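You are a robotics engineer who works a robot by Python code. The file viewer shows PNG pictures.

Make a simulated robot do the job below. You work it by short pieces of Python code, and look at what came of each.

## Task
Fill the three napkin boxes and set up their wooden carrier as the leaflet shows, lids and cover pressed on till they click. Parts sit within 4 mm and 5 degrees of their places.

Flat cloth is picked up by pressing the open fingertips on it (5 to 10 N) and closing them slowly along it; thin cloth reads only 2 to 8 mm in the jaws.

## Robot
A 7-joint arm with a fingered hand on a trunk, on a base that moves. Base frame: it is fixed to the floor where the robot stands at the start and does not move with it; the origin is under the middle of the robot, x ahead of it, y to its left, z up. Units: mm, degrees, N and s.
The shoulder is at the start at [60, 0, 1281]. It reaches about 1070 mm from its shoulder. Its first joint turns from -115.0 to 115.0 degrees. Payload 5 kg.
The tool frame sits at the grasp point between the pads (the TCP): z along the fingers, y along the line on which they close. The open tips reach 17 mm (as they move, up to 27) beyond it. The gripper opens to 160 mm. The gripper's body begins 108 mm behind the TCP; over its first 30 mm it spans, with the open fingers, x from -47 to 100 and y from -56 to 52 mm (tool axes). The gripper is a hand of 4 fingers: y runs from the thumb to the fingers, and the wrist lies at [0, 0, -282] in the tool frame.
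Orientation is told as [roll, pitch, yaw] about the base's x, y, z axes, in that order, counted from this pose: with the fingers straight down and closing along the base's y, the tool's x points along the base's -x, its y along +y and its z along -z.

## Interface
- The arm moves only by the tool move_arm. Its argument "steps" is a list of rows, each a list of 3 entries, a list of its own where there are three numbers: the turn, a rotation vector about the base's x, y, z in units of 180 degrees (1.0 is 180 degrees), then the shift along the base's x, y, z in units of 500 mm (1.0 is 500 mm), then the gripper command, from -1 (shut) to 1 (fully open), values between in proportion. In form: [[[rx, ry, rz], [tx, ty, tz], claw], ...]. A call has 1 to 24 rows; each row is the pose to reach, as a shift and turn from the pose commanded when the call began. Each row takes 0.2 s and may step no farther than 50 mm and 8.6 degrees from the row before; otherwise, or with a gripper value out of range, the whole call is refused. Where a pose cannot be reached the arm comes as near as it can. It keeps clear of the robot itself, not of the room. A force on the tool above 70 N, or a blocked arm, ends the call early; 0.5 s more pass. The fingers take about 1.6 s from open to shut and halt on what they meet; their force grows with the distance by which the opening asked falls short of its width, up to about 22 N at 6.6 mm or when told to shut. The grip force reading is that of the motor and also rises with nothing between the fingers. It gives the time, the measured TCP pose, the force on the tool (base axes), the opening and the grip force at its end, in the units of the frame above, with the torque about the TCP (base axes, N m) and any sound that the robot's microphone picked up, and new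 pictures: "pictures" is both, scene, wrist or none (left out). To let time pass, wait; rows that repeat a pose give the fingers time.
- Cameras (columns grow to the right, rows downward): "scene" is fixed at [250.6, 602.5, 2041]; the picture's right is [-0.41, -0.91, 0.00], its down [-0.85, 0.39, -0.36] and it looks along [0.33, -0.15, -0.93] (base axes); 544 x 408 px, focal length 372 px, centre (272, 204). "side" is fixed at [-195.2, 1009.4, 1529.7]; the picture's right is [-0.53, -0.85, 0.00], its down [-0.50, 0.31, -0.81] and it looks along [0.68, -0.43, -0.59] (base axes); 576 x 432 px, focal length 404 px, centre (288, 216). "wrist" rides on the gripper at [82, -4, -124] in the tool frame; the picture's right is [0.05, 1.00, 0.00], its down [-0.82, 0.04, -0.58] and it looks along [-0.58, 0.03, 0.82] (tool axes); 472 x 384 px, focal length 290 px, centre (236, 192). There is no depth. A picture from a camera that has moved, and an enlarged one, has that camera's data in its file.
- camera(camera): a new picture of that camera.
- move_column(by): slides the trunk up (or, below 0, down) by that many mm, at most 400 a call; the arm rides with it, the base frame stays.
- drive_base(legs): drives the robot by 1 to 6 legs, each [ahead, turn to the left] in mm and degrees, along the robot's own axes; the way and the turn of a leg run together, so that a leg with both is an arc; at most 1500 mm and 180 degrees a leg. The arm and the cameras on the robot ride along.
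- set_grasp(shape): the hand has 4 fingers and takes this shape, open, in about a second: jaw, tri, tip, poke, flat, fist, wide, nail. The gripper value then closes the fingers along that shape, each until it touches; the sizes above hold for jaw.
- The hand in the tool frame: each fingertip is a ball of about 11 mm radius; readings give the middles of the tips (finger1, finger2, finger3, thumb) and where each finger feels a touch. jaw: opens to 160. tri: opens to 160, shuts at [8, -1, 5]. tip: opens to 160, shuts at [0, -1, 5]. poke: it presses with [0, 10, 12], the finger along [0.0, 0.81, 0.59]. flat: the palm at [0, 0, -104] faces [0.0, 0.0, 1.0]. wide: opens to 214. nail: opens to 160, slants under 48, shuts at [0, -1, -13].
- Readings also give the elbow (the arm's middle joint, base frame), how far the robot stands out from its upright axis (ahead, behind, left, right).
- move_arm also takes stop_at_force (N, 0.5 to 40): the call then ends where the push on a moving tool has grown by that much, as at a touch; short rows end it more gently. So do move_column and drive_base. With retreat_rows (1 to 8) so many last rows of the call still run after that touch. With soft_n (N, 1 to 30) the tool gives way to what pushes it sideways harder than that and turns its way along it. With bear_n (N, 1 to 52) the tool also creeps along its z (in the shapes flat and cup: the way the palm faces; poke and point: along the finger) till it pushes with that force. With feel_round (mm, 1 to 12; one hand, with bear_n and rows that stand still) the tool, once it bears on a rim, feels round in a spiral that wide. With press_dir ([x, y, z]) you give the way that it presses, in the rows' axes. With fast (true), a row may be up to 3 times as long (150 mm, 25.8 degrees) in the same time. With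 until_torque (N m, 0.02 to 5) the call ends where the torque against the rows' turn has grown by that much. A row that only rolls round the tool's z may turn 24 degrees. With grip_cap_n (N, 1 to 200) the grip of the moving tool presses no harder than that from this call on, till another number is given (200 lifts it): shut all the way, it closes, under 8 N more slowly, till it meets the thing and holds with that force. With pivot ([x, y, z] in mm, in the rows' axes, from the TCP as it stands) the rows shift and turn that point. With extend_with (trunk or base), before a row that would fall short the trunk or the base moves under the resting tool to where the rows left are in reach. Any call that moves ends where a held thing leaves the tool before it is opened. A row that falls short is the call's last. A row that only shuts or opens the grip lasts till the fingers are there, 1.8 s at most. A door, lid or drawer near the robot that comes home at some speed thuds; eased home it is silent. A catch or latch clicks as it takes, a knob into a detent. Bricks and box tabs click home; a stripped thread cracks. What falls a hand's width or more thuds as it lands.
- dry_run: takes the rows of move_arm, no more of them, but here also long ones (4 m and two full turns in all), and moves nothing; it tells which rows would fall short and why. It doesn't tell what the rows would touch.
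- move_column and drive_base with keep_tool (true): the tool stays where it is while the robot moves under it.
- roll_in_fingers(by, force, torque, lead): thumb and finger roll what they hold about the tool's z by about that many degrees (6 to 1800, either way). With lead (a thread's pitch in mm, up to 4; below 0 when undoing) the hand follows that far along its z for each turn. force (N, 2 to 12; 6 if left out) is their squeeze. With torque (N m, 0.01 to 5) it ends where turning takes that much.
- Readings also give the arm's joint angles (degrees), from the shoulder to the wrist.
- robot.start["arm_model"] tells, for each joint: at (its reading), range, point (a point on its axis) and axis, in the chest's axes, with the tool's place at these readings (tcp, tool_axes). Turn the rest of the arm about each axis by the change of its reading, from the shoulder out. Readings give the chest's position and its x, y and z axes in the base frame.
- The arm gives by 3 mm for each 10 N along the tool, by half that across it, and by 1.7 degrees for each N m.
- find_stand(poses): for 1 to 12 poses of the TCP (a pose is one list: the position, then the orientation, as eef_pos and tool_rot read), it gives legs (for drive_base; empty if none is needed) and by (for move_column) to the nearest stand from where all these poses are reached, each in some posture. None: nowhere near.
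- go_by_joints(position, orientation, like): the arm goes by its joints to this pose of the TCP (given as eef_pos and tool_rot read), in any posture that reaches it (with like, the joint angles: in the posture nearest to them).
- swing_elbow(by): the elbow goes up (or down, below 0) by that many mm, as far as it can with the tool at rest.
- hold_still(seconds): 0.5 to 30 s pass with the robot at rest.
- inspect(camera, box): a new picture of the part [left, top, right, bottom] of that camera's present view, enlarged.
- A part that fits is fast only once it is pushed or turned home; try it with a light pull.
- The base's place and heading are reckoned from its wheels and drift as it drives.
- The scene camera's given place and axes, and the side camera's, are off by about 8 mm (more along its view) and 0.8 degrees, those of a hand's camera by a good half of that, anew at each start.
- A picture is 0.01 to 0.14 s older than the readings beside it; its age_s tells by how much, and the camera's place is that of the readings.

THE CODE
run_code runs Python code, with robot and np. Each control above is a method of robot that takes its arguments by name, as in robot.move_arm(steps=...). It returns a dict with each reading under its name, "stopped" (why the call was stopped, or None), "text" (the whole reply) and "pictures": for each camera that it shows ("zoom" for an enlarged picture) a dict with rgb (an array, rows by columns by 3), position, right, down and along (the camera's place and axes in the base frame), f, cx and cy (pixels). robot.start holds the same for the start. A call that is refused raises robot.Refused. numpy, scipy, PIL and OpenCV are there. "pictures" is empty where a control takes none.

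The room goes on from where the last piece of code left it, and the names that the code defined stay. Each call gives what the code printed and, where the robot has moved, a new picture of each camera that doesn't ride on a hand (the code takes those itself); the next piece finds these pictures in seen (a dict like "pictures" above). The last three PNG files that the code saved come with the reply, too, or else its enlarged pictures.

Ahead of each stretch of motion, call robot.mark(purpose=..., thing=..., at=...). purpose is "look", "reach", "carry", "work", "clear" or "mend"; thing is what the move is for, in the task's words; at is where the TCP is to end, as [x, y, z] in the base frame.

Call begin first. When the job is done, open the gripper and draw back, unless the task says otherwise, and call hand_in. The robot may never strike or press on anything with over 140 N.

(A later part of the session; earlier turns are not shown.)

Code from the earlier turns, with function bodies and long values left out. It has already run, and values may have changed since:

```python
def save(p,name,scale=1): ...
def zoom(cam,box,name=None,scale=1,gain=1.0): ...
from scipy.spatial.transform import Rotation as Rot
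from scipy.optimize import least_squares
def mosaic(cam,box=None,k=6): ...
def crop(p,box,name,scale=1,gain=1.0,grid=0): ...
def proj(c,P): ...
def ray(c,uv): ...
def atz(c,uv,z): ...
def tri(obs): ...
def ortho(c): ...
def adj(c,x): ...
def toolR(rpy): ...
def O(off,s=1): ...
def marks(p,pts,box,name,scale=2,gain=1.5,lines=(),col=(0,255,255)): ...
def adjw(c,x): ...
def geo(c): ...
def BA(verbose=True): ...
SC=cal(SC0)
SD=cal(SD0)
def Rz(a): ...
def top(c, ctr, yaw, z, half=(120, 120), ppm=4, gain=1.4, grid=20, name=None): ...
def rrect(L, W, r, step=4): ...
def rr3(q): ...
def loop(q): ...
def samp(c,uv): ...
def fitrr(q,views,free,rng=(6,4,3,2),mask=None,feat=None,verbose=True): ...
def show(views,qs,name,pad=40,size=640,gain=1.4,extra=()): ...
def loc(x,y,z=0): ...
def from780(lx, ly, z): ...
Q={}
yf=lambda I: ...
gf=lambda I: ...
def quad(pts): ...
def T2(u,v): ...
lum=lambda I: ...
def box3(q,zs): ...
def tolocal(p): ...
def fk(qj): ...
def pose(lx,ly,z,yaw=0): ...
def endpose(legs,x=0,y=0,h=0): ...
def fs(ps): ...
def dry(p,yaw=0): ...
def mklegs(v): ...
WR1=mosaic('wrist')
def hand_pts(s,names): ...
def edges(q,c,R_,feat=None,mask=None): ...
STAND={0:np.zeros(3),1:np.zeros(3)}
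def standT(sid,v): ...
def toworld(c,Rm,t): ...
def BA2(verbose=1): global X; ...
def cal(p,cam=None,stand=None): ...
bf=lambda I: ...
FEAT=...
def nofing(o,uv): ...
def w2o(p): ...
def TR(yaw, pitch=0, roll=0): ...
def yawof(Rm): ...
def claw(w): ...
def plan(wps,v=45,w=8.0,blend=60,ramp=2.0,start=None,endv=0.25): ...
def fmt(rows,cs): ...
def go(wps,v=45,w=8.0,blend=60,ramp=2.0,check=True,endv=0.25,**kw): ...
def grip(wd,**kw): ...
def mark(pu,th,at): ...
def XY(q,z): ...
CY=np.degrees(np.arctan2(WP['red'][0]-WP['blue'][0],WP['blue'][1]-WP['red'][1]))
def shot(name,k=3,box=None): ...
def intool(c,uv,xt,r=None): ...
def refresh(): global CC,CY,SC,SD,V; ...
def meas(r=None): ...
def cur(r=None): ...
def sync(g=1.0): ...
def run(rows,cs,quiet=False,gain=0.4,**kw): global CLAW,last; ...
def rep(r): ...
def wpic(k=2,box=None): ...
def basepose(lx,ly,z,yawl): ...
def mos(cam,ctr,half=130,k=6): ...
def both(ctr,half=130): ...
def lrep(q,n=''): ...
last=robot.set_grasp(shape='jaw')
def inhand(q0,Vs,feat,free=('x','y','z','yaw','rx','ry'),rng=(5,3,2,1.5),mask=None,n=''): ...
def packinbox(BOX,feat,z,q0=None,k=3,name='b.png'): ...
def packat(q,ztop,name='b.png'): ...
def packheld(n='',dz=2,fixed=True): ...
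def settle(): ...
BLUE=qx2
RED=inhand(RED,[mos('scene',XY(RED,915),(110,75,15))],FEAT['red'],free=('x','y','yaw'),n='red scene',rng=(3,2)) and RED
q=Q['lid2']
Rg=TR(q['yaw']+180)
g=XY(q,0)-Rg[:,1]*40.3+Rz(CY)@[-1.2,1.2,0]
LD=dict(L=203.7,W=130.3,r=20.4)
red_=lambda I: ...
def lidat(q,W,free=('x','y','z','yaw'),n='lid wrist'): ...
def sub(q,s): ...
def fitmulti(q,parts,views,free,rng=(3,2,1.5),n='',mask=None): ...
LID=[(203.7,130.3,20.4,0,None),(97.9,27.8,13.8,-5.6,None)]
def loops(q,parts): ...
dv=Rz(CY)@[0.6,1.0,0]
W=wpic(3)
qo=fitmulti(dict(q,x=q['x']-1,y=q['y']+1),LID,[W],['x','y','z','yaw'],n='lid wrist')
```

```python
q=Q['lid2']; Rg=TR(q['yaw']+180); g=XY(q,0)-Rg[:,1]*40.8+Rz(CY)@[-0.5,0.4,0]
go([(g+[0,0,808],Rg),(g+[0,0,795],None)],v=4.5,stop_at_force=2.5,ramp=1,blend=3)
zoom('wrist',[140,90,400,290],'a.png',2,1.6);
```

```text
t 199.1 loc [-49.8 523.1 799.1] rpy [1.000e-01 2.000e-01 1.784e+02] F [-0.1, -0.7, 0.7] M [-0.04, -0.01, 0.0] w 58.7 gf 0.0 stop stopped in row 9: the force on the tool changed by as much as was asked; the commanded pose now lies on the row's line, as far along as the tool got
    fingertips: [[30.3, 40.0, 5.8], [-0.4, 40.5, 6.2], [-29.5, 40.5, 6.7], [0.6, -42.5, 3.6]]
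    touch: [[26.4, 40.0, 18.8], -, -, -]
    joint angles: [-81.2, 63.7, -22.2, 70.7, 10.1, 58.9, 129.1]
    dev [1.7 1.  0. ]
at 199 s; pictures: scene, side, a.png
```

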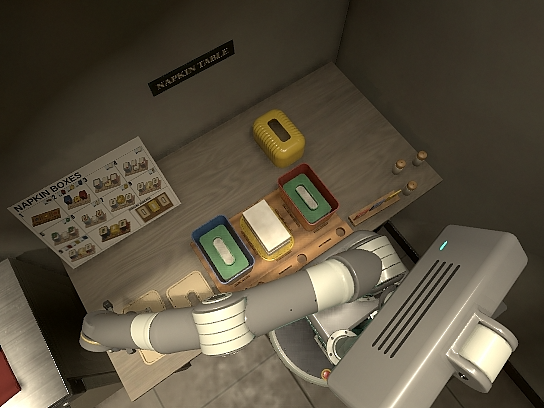

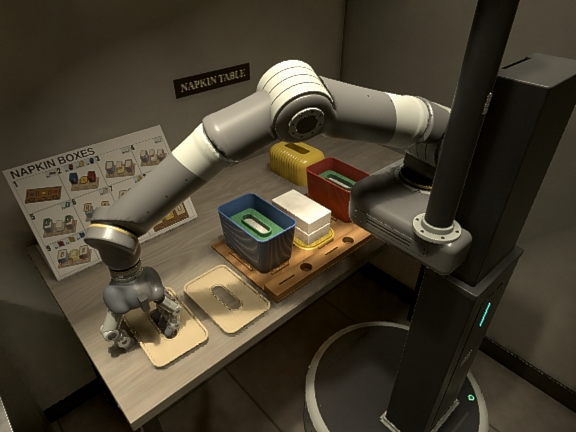

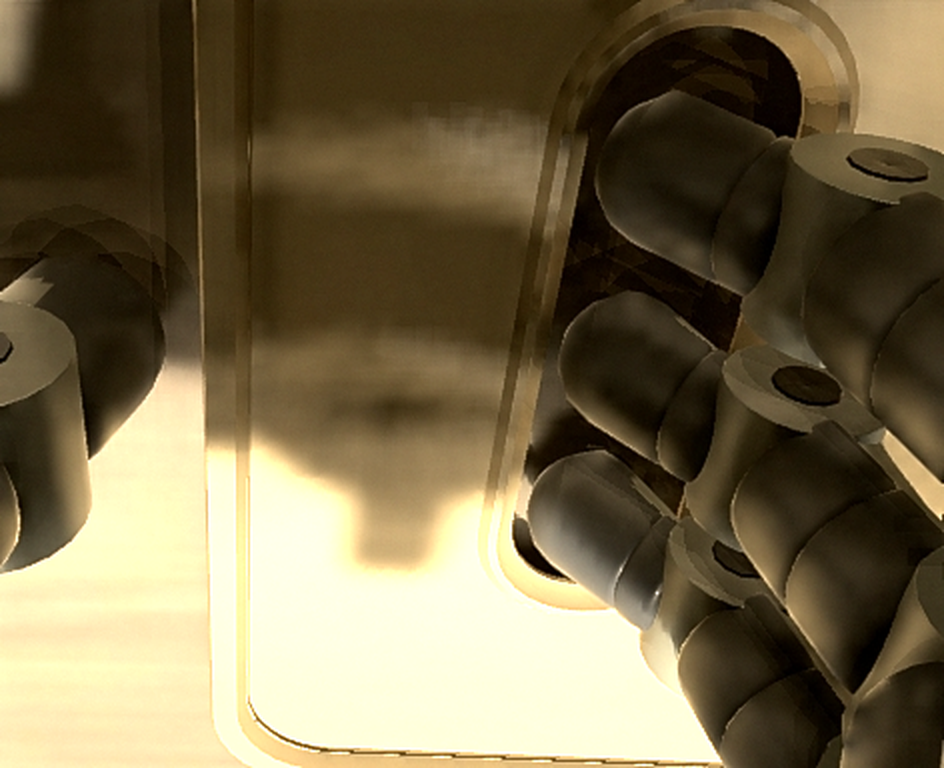

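```python
def shut(cap,n=4):
    r=run(np.zeros((n,6)),[-1]*n,grip_cap_n=cap)
    if r['gripper_force']<0.7*min(cap,20): r=run(np.zeros((2,6)),[-1]*2)
    return r
shut(10)
```

```text
t 200.4 loc [-52.4 522.3 800.4] rpy [1.000e-01 1.000e-01 1.784e+02] F [-0.2, 0.5, 0.2] M [-0.07, -0.04, -0.01] w 48.6 gf 10.0 stop None
    mean force: [-0.03, -0.21, 0.71]
    fingertips: [[29.6, 33.4, 6.1], [-0.2, 33.7, 5.8], [-29.6, 33.9, 6.1], [0.3, -35.8, 3.9]]
    touch: [[29.9, 25.7, 6.2], [0.2, 26.3, 6.6], [-31.0, 25.7, 7.4], [0.5, -26.7, 4.6]]
    joint angles: [-81.3, 63.6, -22.2, 70.9, 10.2, 58.8, 129.1]
    dev [-1.2  0.   1.3]
at 200 s; pictures: scene, side
```

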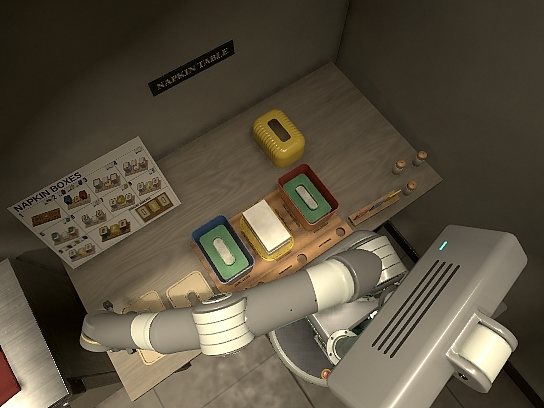

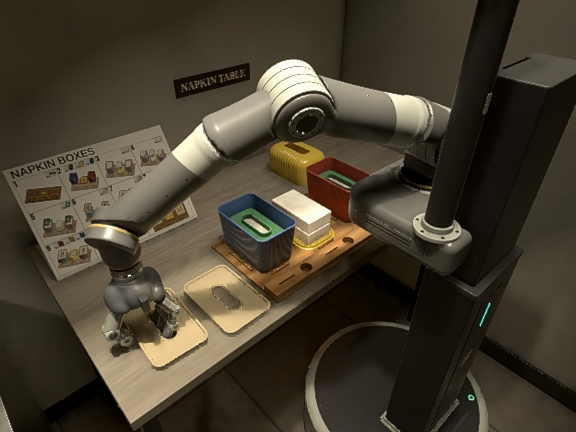

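```python
RB=TR(BLUE['yaw']+180); t=XY(BLUE,0)-RB[:,1]*38.7
mark('carry','lid',t+[0,0,924])
p,Rm=cur()
go([(np.r_[p[:2],965],None),(t+[0,0,965],RB),(t+[0,0,944],None)],v=42,blend=[70,12],ramp=4)
V4=both(XY(BLUE,925),(115,80,25)); W=wpic(3)
q0=dict(LD,x=BLUE['x'],y=BLUE['y'],z=940.5,yaw=BLUE['yaw'])
ql=fitmulti(q0,LID,V4,['x','y','z','yaw','rx','ry'],n='lid fixed',rng=(4,3,2,1.5))
qw=fitmulti(ql,LID,[W],['x','y','z','yaw','rx','ry'],n='lid wrist',rng=(2,1.5)); lrep(BLUE,'box')
show(V4,[sub(ql,s) for s in LID]+[BLUE],'a.png',size=700,gain=1.0)
marks(W,[],[0,0,1416,1152],'b.png',0.6,1.0,loops(qw,LID));
```

```text
t 203.9 loc [6.000e-01 1.999e+02 9.430e+02] rpy [  0.   -0.3 180. ] F [0.6, -0.5, 0.0] M [0.03, 0.01, 0.0] w 48.6 gf 9.8 stop None
    fingertips: [[29.6, 33.4, 6.1], [-0.2, 33.7, 5.8], [-29.6, 33.9, 6.1], [0.3, -35.8, 3.9]]
    touch: [[30.2, 26.8, 5.9], [-0.2, 25.8, 6.4], [-29.8, 25.1, 6.1], [-0.9, -25.8, 4.3]]
    joint angles: [-72.1, 22.1, -30.5, 123.7, 6.4, 44.9, 106.9]
    dev [-1.3 -1.4 -1. ]
lid fixed (med 0.26 in 0.73) local [  1.9 160.7 939.8] yaw -0.25 tilt 0.6 0.0
lid wrist (med 0.07 in 0.71) local [  1.1 160.8 940.3] yaw -0.21 tilt 1.1 0.3
box local [  1.9 162.6 915.2] yaw -0.02 tilt 0 0
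at 204 s; pictures: scene, side, a.png, b.png
```

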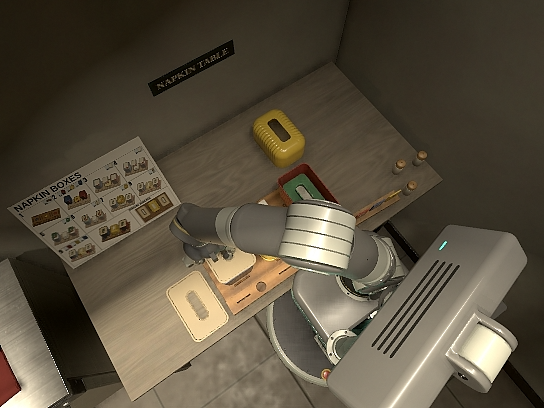

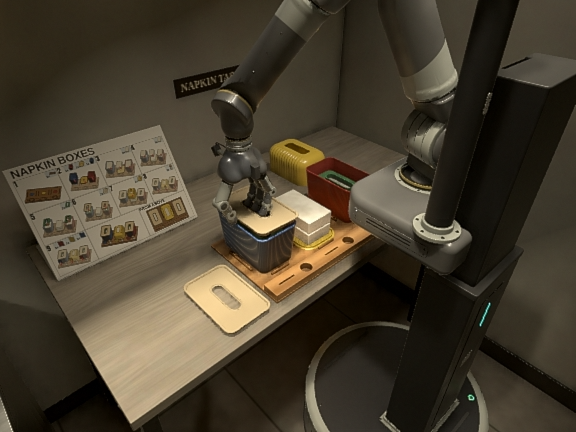

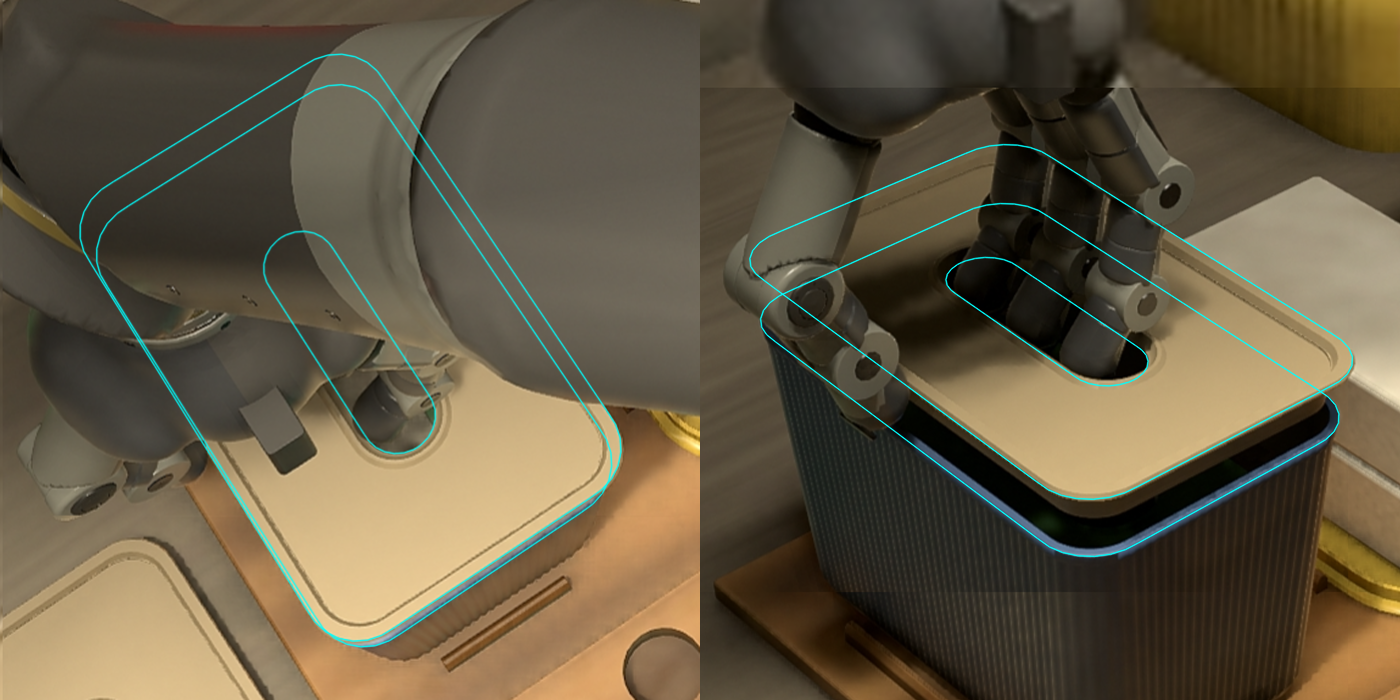

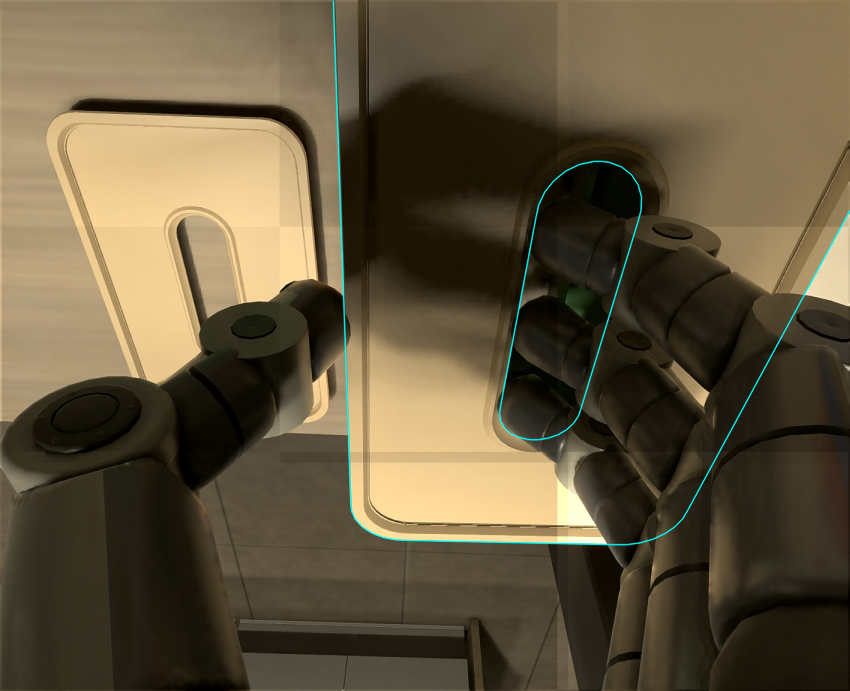

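```python
def RL(rx=0,ry=0,rz=0): return Rot.from_rotvec(Rz(CY)@np.radians([rx,ry,rz])).as_matrix()
p,Rm=cur(); d=Rz(CY)@[0.1,2.2,0]
go([(p+d+[0,0,-3.5],RL(-0.8,-0.1,0.2)@Rm),(np.r_[(p+d)[:2],918],None)],v=3,stop_at_force=4,blend=1.5,ramp=1)
V4=both(XY(BLUE,915),(115,80,20))
ql=fitmulti(dict(ql,y=ql['y']+2,z=meas()[0][2]-3.3,rx=0),LID,V4,['x','y','z','yaw','rx','ry'],n='lid fixed',rng=(3,2,1.5))
show(V4,[sub(ql,s) for s in LID],'a.png',size=700,gain=1.2);
```

```text
t 206.8 loc [  1.7 202.5 921.1] rpy [1.2e+00 1.0e-01 1.8e+02] F [0.2, -0.3, 2.0] M [-0.05, 0.03, -0.01] w 48.6 gf 10.2 stop stopped in row 11: the force on the tool changed by as much as was asked; the commanded pose now lies on the row's line, as far along as the tool got
    fingertips: [[29.6, 33.4, 6.1], [-0.2, 33.7, 5.8], [-29.6, 33.9, 6.1], [0.3, -35.8, 3.9]]
    touch: [[30.7, 25.8, 5.6], [0.1, 25.6, 6.2], [-29.2, 26.0, 6.1], [0.4, -26.4, 4.1]]
    joint angles: [-71.7, 25.5, -29.2, 123.3, 8.6, 42.1, 107.4]
    heard: snap
    dev [-0.1 -0.7 -0. ]
lid fixed (med 0.29 in 0.68) local [  1.7 163.9 918.2] yaw -0.23 tilt -0.8 -0.4
at 207 s; pictures: scene, side, a.png
```

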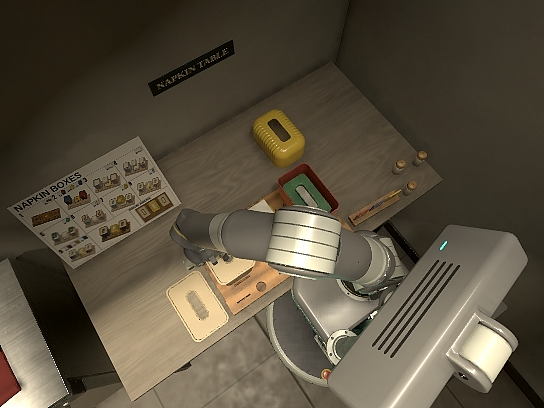

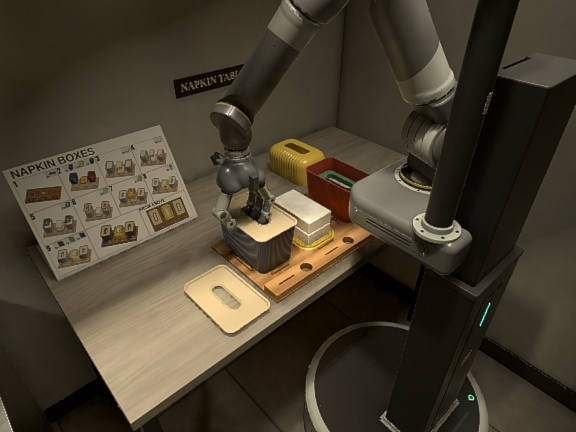

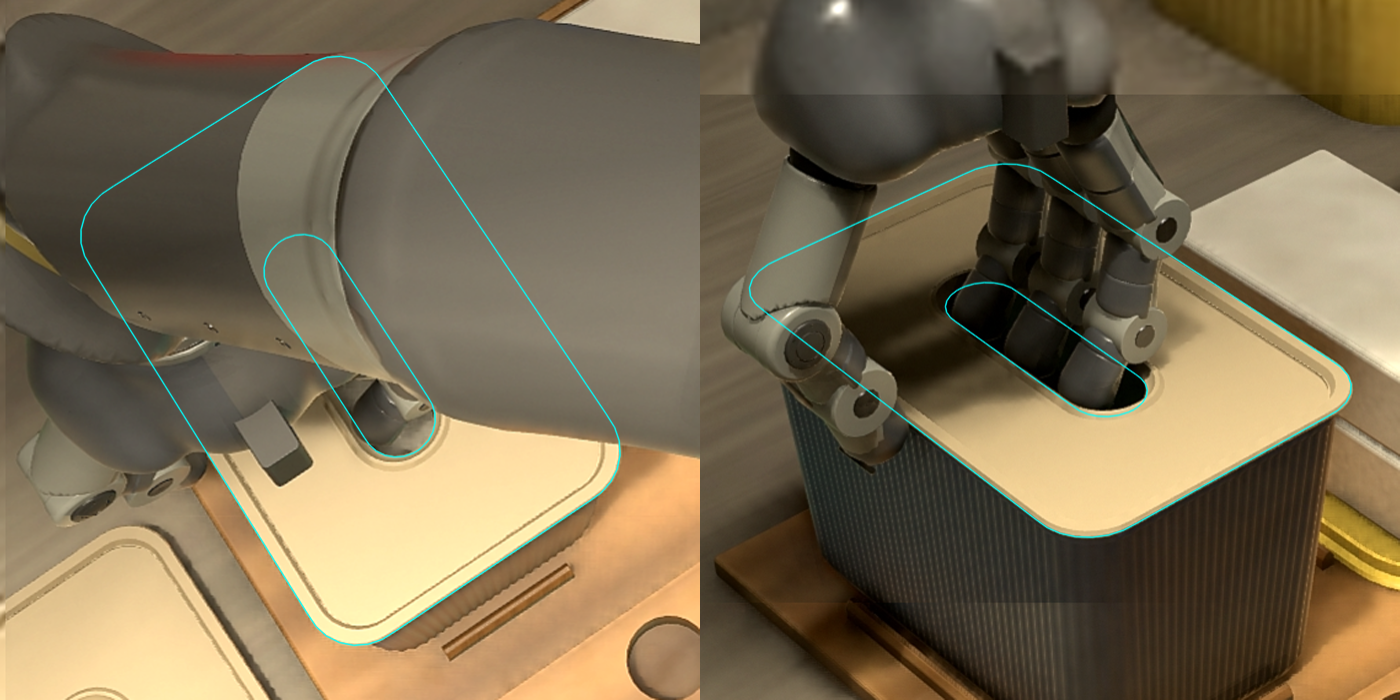

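```python
mark('work','lid',cur()[0]-[0,0,2])
rows=np.zeros((4,6)); rows[:,2]=[-1.2,-2.4,-2.4,-2.4]
run(rows,[-1]*4)
rows=np.zeros((5,6)); rows[:,2]=[2,4,5.6,5.6,5.6]
run(rows,[-1]*5)
V4=both(XY(BLUE,860),(115,80,75))
ql2=fitmulti(dict(ql,z=meas()[0][2]-3.3,rx=0),LID,V4,['x','y','z','yaw','rx','ry'],n='lid fixed',rng=(3,2,1.5))
uv=proj(V4[1],XY(BLUE,860))[0]; marks(V4[1],[],[uv[0]-270,uv[1]-290,uv[0]+270,uv[1]+270],'a.png',1.7,1.8);
```

```text
t 207.7 loc [  1.2 204.  921. ] rpy [1.1e+00 1.0e-01 1.8e+02] F [-0.7, -0.8, 5.8] M [-0.07, 0.01, -0.01] w 48.0 gf 10.3 stop None
    mean force: [-0.18, -0.93, 4.83]
    fingertips: [[29.6, 33.4, 6.1], [-0.2, 33.7, 5.8], [-29.6, 33.9, 6.1], [0.3, -35.8, 3.9]]
    touch: [[30.4, 24.4, 6.1], [0.1, 24.1, 5.4], [-29.2, 24.8, 6.1], [0.7, -26.6, 2.3]]
    joint angles: [-71.6, 25.7, -29.2, 123.3, 8.8, 41.9, 107.3]
    dev [-0.5  0.9  2.3]
t 208.7 loc [  1.1 203.6 922. ] rpy [7.0e-01 1.0e-01 1.8e+02] F [0.2, 1.8, -3.6] M [0.1, 0.01, 0.04] w 47.9 gf 9.9 stop None
    mean force: [-0.21, -0.26, -3.2]
    fingertips: [[29.6, 33.4, 6.1], [-0.2, 33.7, 5.8], [-29.6, 33.9, 6.1], [0.2, -36.6, 4.0]]
    touch: [[30.0, 25.0, 6.0], [0.4, 26.0, 5.5], [-30.2, 25.1, 6.4], [-0.3, -25.7, 3.3]]
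    joint angles: [-71.8, 25.1, -29.3, 123.4, 8.4, 42.2, 107.3]
    dev [-0.7  0.5 -2.3]
lid fixed (med 0.37 in 0.70) local [  1.8 164.6 919.7] yaw -0.11 tilt 0.5 -0.7
at 209 s; pictures: scene, side, a.png
```

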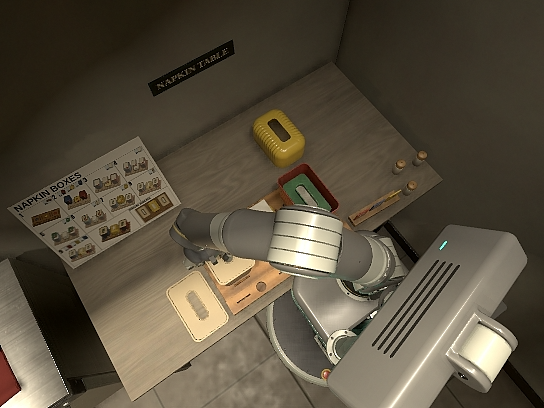

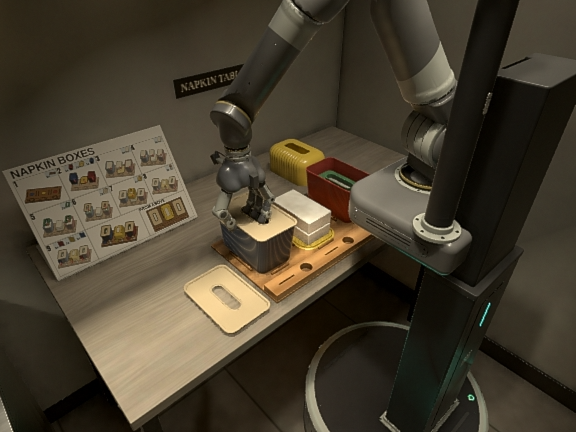

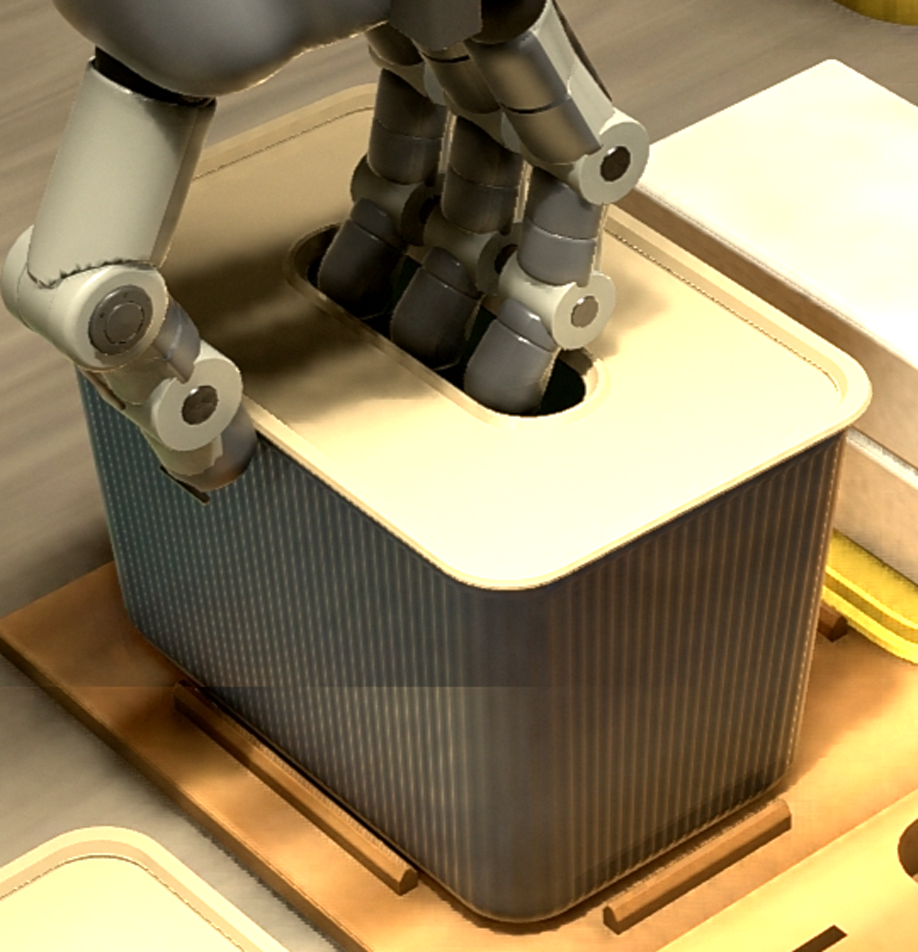

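```python
d=Rz(CY)@[-1.2,0.4,0]
rows=np.zeros((3,6)); rows[:,:3]=d; rows[:,2]=[0,-2,-3.6]; rows[:,3:]=Rz(CY)@[0.5,0,0]
run(rows,[-1]*3)
mark('clear','lid',cur()[0]+[0,0,40])
grip(57)
q=Q['lid1']; Rg=TR(q['yaw']+180); g=XY(q,0)-Rg[:,1]*40.8+Rz(CY)@[-0.5,0.4,0]; p,Rm=cur()
mark('reach','lid',g+[0,0,799])
go([(np.r_[p[:2],962],None),(g+[0,0,955],Rg,59),(g+[0,0,822],None)],v=40,blend=[14,25],ramp=3.5)
W=wpic(3)
qo=fitmulti(q,LID,[W],['x','y','z','yaw'],n='lid wrist',rng=(2,1.5)); lrep(q,'prior')
marks(W,[],[0,0,1416,1152],'b.png',0.6,1.0,loops(q,LID));
V4=both(XY(BLUE,915),(115,80,20))
LB=fitmulti(dict(ql,z=918.5,rx=0,ry=0),LID,V4,['x','y','z','yaw','rx','ry'],n='blue lid fixed',rng=(3,2,1.5))
show(V4,[sub(LB,s) for s in LID],'a.png',size=600,gain=1.0);
```

```text
t 209.6 loc [-2.000e-01  2.039e+02  9.204e+02] rpy [   0.     0.  -179.9] F [0.2, 0.6, 0.7] M [-0.03, -0.01, -0.01] w 47.5 gf 10.2 stop None
    fingertips: [[29.6, 33.4, 6.1], [-0.2, 33.7, 5.8], [-29.7, 33.1, 5.9], [0.2, -36.6, 4.0]]
    touch: [[29.2, 24.9, 5.9], [0.4, 25.3, 5.5], [-30.0, 24.9, 5.1], [-0.4, -27.3, 4.5]]
    joint angles: [-71.0, 25.1, -28.7, 123.9, 9.6, 41.3, 106.6]
    dev [-0.7  0.5 -0.3]
t 210.6 loc [-3.000e-01  2.037e+02  9.204e+02] rpy [   0.     0.  -179.9] F [0.1, 1.3, 0.5] M [-0.02, 0.01, 0.0] w 55.5 gf 0.0 stop None
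    mean force: [-0.22, 0.22, -0.1]
    fingertips: [[30.0, 37.1, 5.5], [-0.5, 37.9, 6.2], [-30.1, 37.8, 6.0], [-0.1, -41.2, 3.9]]
    joint angles: [-71.0, 25.1, -28.7, 123.9, 9.6, 41.3, 106.6]
    dev [-0.7  0.2 -0.3]
t 213.4 loc [-80.8 367.8 820.3] rpy [ 1.000e-01 -1.000e-01 -1.786e+02] F [0.3, 0.6, -0.7] M [0.0, -0.02, 0.01] w 58.4 gf 0.1 stop None
    fingertips: [[30.0, 40.5, 5.7], [0.3, 40.5, 5.6], [-30.3, 39.8, 6.0], [0.5, -41.2, 4.3]]
    joint angles: [-80.8, 44.6, -19.6, 106.9, 16.0, 38.2, 122.8]
    dev [-0.3 -0.8 -1.7]
lid wrist (med 0.07 in 0.98) local [-80.  327.9 797.8] yaw 1.31 tilt 0 0
prior local [-79.1 327.4 796. ] yaw 1.29 tilt 0 0
blue lid fixed (med 0.17 in 0.85) local [8.000e-01 1.656e+02 9.190e+02] yaw -0.07 tilt 0.2 0.1
at 213 s; pictures: scene, side, b.png, a.png
```

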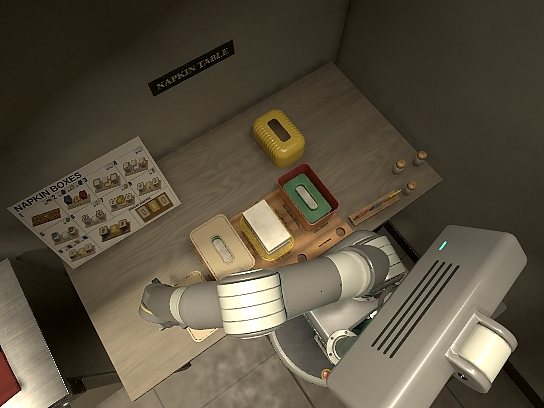

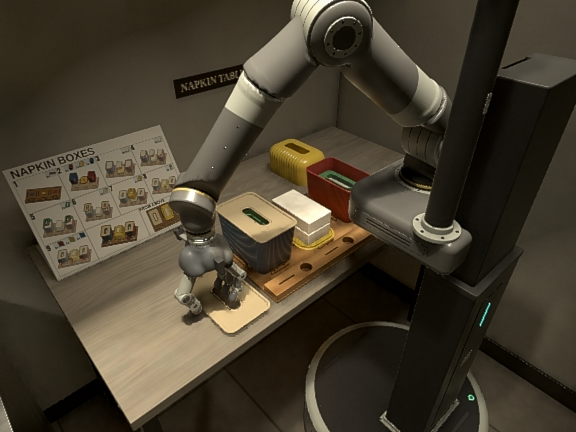

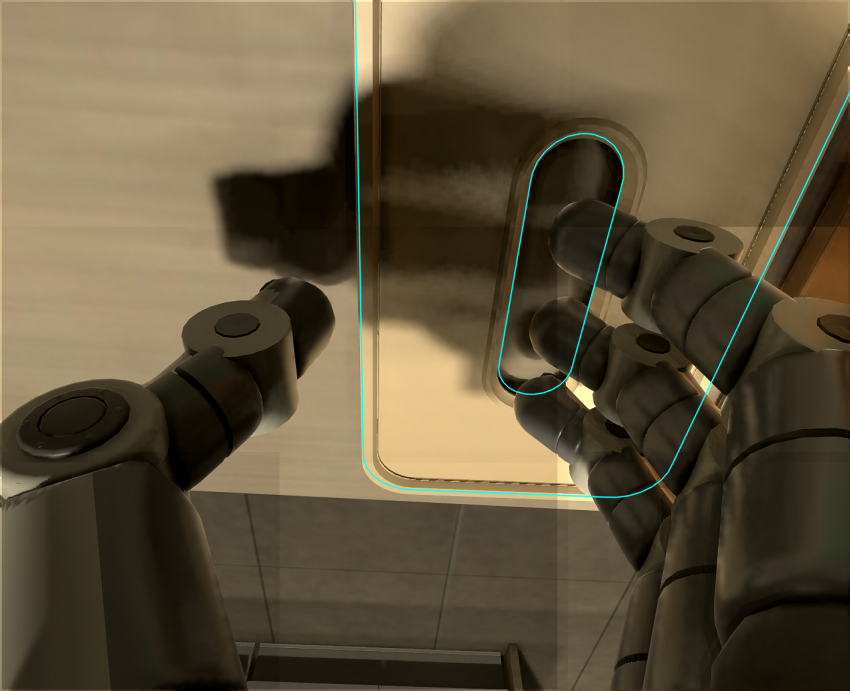

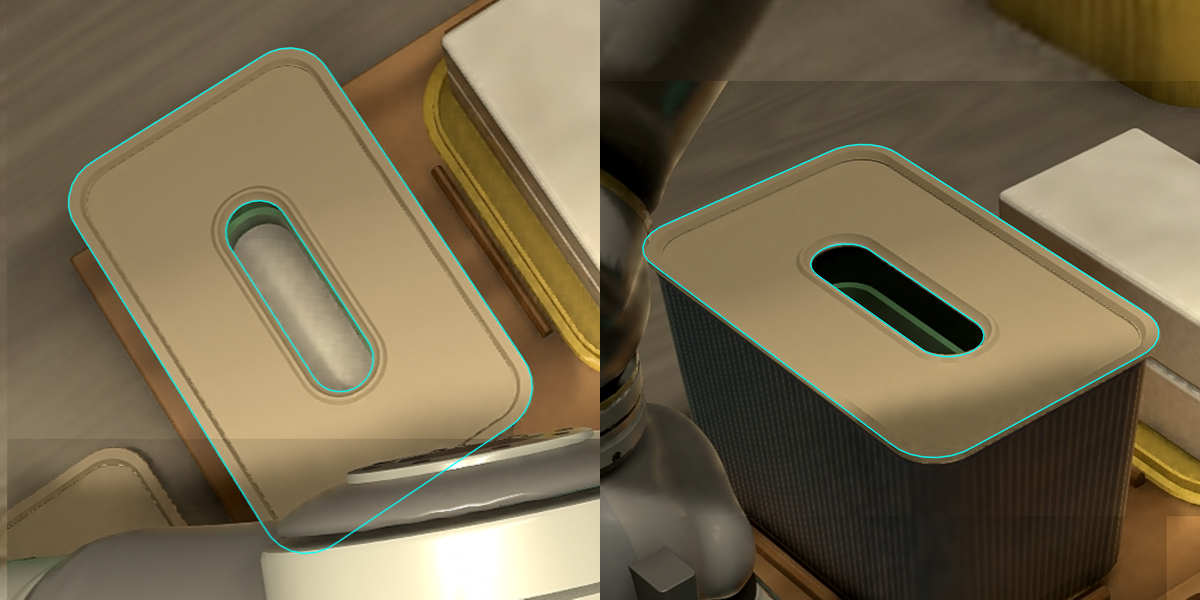

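```python
go([(g+[0,0,807],Rg),(g+[0,0,795],None)],v=4.5,stop_at_force=2.5,ramp=1,blend=3)
assert meas()[0][2]<802
shut(10)
assert 45<last['grip_width']<52
RR=RL(-0.5,0,0.2)@TR(CY+180); t=loc(1.3,-166.2)-RR[:,1]*38.5; t[2]=0
mark('carry','lid',t+[0,0,921])
p,Rm=cur()
go([(np.r_[p[:2],970],None),(loc(15,50,970),RR),(t+[0,0,968],RR),(t+[0,0,944],None)],v=44,blend=[30,100,12],ramp=3.5)
V4=both(XY(RED,925),(115,80,25)); W=wpic(3)
q0=dict(LD,x=RED['x'],y=RED['y'],z=940.5,yaw=CY)
ql=fitmulti(q0,LID,V4,['x','y','z','yaw','rx','ry'],n='lid fixed',rng=(4,3,2,1.5))
qw=fitmulti(ql,LID,[W],['x','y','z','yaw','rx','ry'],n='lid wrist',rng=(2,1.5)); lrep(RED,'box')
show(V4,[sub(ql,s) for s in LID],'a.png',size=700,gain=1.2);
```

```text
t 215.5 loc [-82.  370.4 797.8] rpy [ 0.000e+00 -1.000e-01 -1.785e+02] F [-1.0, -0.3, 1.2] M [-0.02, -0.03, 0.01] w 59.2 gf 0.0 stop stopped in row 8: the force on the tool changed by as much as was asked; the commanded pose now lies on the row's line, as far along as the tool got
    fingertips: [[30.0, 40.5, 5.7], [0.3, 40.5, 5.6], [-30.3, 39.8, 6.0], [0.5, -41.2, 4.3]]
    touch: [[30.8, 40.2, 18.8], -, -, [1.9, -46.7, 17.8]]
    joint angles: [-80.0, 47.3, -18.5, 106.1, 17.7, 35.9, 122.6]
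    dev [-1.5  1.8  0. ]
t 216.8 loc [-81.6 369.6 799.5] rpy [ 1.000e-01 -1.000e-01 -1.786e+02] F [0.2, -0.4, 0.6] M [-0.07, -0.06, 0.03] w 47.9 gf 10.2 stop None
    mean force: [0.26, 0.28, 1.15]
    fingertips: [[29.8, 34.1, 5.9], [-0.1, 34.8, 6.1], [-30.1, 34.2, 5.5], [-0.3, -35.4, 3.1]]
    touch: [[29.3, 27.7, 8.2], [0.3, 26.8, 6.6], [-30.1, 25.6, 6.2], [0.0, -25.5, 3.3]]
    joint angles: [-80.0, 47.2, -18.5, 106.2, 17.7, 36.0, 122.6]
    dev [-0.8  0.7  1.7]
t 221.0 loc [   1.2 -126.4  944.3] rpy [   0.5    0.  -179.8] F [-0.5, 0.2, -0.3] M [0.0, -0.02, -0.01] w 47.7 gf 9.6 stop None
    fingertips: [[29.8, 34.1, 5.9], [-0.1, 34.8, 6.1], [-30.1, 34.2, 5.5], [-0.3, -35.4, 3.1]]
    touch: [[30.1, 26.3, 6.6], [-0.1, 26.0, 6.7], [-29.6, 25.6, 6.8], [0.2, -26.5, 3.5]]
    joint angles: [-45.7, 8.6, -50.7, 144.1, 2.9, 35.9, 65.0]
    dev [0.1 1.3 0.3]
lid fixed (med 0.35 in 0.60) local [   3.1 -165.4  941.4] yaw 0.35 tilt 0.9 -0.9
lid wrist (med 0.11 in 0.83) local [   3.  -166.2  940.4] yaw -0.03 tilt 1.4 -0.5
box local [   1.4 -166.1  915.3] yaw -0.19 tilt 0 0
at 221 s; pictures: scene, side, a.png
```

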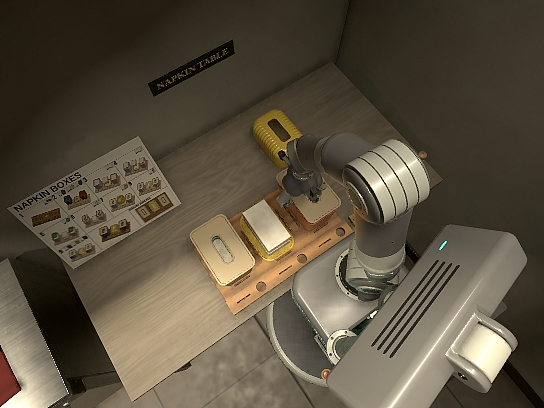

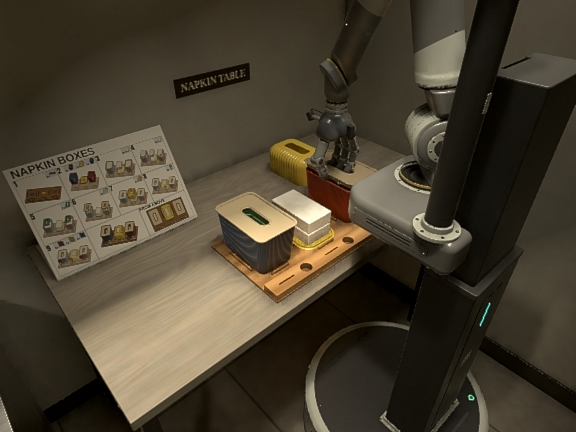

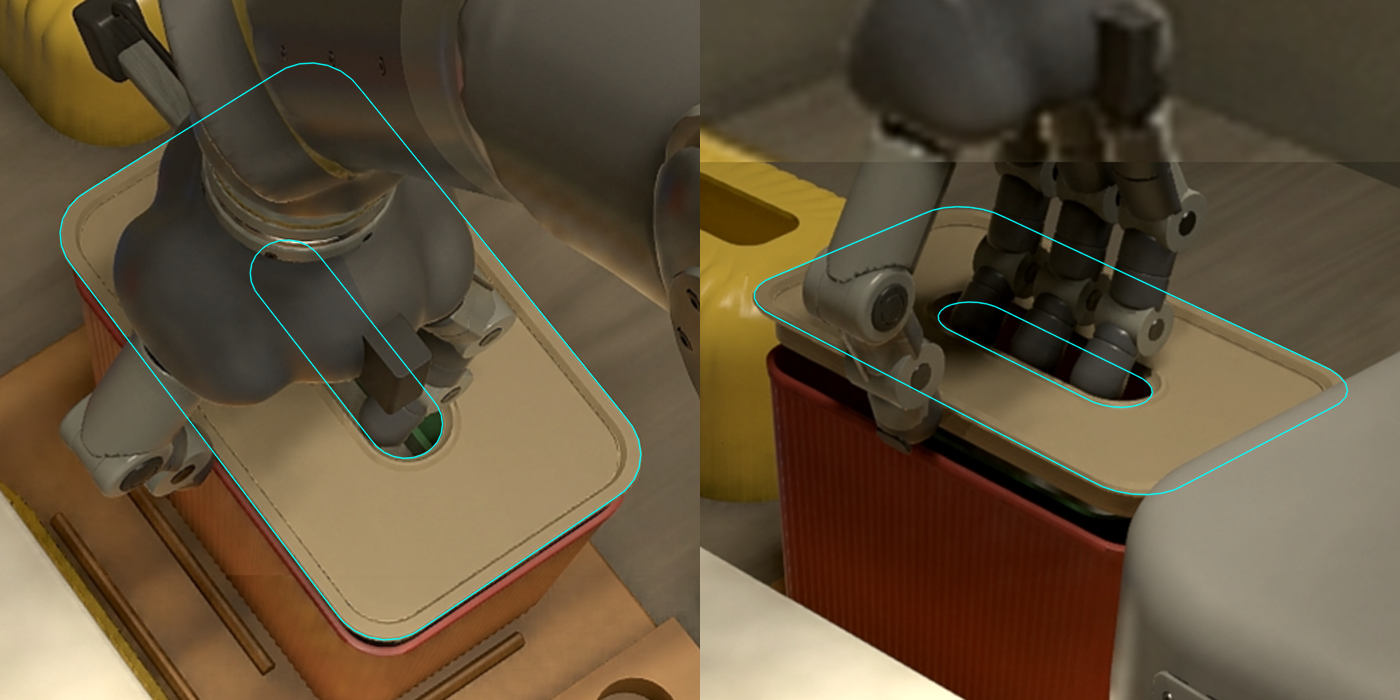

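```python
p,Rm=cur(); d=Rz(CY)@[-1.8,-0.6,0]
go([(p+d+[0,0,-3.5],RL(-0.8,0.5,-0.1)@Rm),(np.r_[(p+d)[:2],917.5],None)],v=3,stop_at_force=6,blend=1.5,ramp=1)
```

```text
t 223.8 loc [  -1.8 -129.6  922. ] rpy [   1.1   -0.3 -179.8] F [0.1, -0.1, 2.7] M [0.01, -0.02, 0.0] w 46.2 gf 10.3 stop stopped in row 11: the force on the tool changed by as much as was asked; the commanded pose now lies on the row's line, as far along as the tool got
    fingertips: [[30.1, 33.1, 5.6], [0.6, 34.2, 6.3], [-30.3, 33.2, 5.8], [-0.1, -37.1, 4.1]]
    touch: [[29.9, 25.2, 6.3], [0.2, 24.6, 6.1], [-30.5, 24.6, 7.1], [-0.4, -27.2, 4.0]]
    joint angles: [-41.3, 13.5, -46.4, 144.7, 10.8, 31.8, 60.0]
    heard: snap
    dev [-1.1 -1.6  0. ]
at 224 s; pictures: scene, side
```

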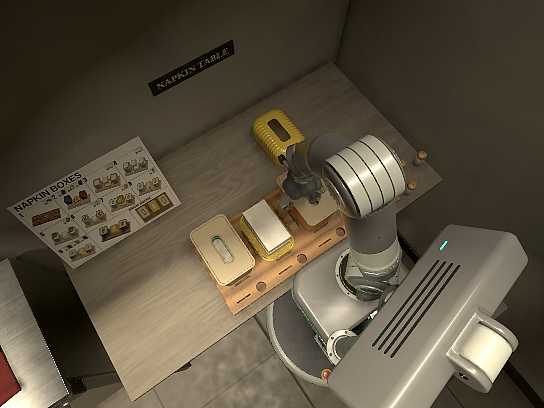

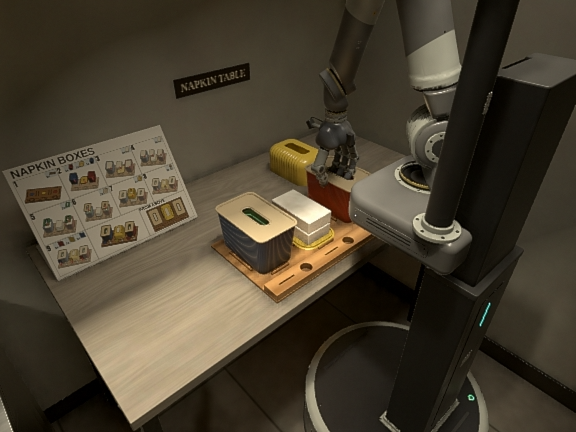

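```python
mark('work','lid',cur()[0]-[0,0,2])
rows=np.zeros((7,6)); rows[:,2]=[-1.5,-2.2,-1,1.5,3.3,3.3,3.3]
run(rows,[-1]*7)
V4=both(XY(RED,915),(115,80,20))
ql2=fitmulti(dict(ql,x=RED['x'],y=RED['y'],z=920,rx=0,ry=0),LID,V4,['x','y','z','yaw','rx','ry'],n='lid fixed',rng=(3,2,1.5))
show(V4,[sub(ql2,s) for s in LID],'a.png',size=600,gain=1.2);
```

```text
t 225.3 loc [-6.000e-01 -1.281e+02  9.222e+02] rpy [   1.1   -0.4 -179.8] F [-0.3, 0.3, -2.6] M [0.04, 0.01, -0.05] w 45.9 gf 9.9 stop None
    mean force: [-0.52, -0.57, -2.89]
    fingertips: [[30.3, 33.2, 6.6], [0.6, 34.2, 6.3], [-29.3, 33.1, 7.5], [-0.1, -37.1, 4.1]]
    touch: [[30.0, 25.2, 8.0], [-0.1, 26.1, 7.8], [-30.3, 25.5, 7.7], [0.4, -27.1, 4.8]]
    joint angles: [-42.0, 13.0, -46.9, 144.8, 9.9, 32.2, 60.8]
    dev [ 0.3  0.3 -3.1]
lid fixed (med 0.25 in 0.70) local [-1.000e-01 -1.657e+02  9.209e+02] yaw 0.2 tilt 0.0 0.2
at 225 s; pictures: scene, side, a.png
```

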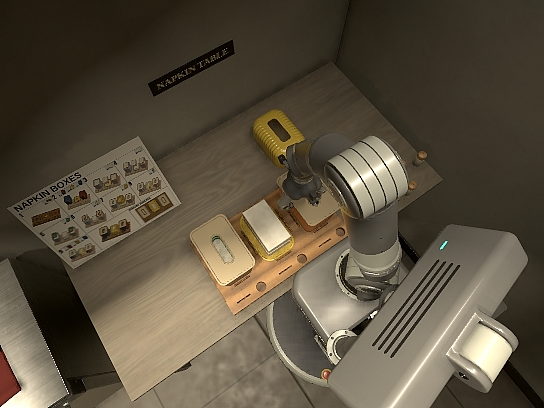

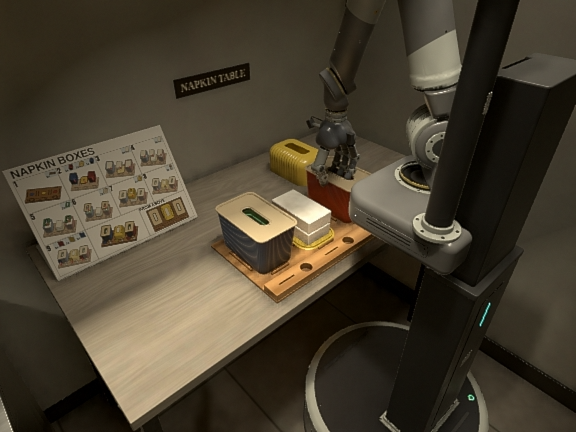

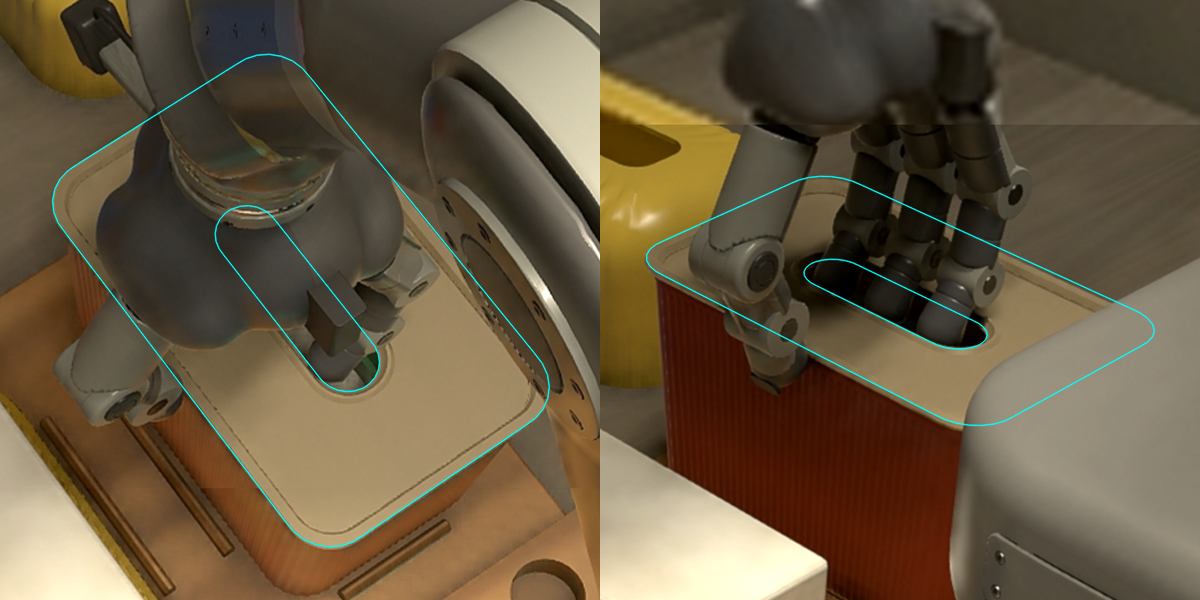

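```python
rows=np.zeros((2,6)); rows[:,2]=[-2.5,-4]
run(rows,[-1]*2,quiet=True)
mark('clear','lid',cur()[0]+[0,0,40])
grip(57)
q=Q['coverhole']; print(q)
W1=cal(WR1,stand=1)
cb=dict(q,z=781,L=199,W=134,r=40)
cb=fitrr(cb,[SC],['L','W','r'],rng=(4,3,2),feat=yf,mask=lambda vi,o,uv:(o[:,0]<-70))
show([SC,SD],[q,cb,dict(cb,z=840)],'a.png',size=700,gain=1.4)
marks(W1,[],[950,500,1850,1650],'b.png',0.8,1.3,[loop(q),loop(cb),loop(dict(cb,z=840)),loop(dict(cb,z=855))]);
```

```text
t 227.6 loc [-4.000e-01 -1.281e+02  9.215e+02] rpy [   1.1   -0.3 -179.8] F [-0.9, 0.0, 0.0] M [0.04, 0.01, -0.02] w 56.6 gf 0.1 stop None
    mean force: [0.21, 0.3, 0.5]
    fingertips: [[29.9, 37.8, 6.1], [0.3, 38.3, 5.2], [-29.9, 39.1, 6.4], [0.3, -41.0, 4.9]]
    joint angles: [-41.4, 13.5, -46.4, 144.7, 10.8, 31.8, 60.1]
    dev [0.4 0.2 0.8]
{'x': np.float64(906.8187193439824), 'y': np.float64(263.5828213154664), 'z': np.float64(877.9878324547334), 'yaw': np.float64(10.930786104754445), 'L': np.float64(104.1178487433316), 'W': np.float64(40.708145676091775), 'r': np.float64(12.580159937168265)}
{'x': 906.8, 'y': 263.6, 'z': 781.0, 'yaw': 10.9, 'L': 198.7, 'W': 135.6, 'r': 40.6} med 0.04 in 0.96
at 228 s; pictures: scene, side, a.png, b.png
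```

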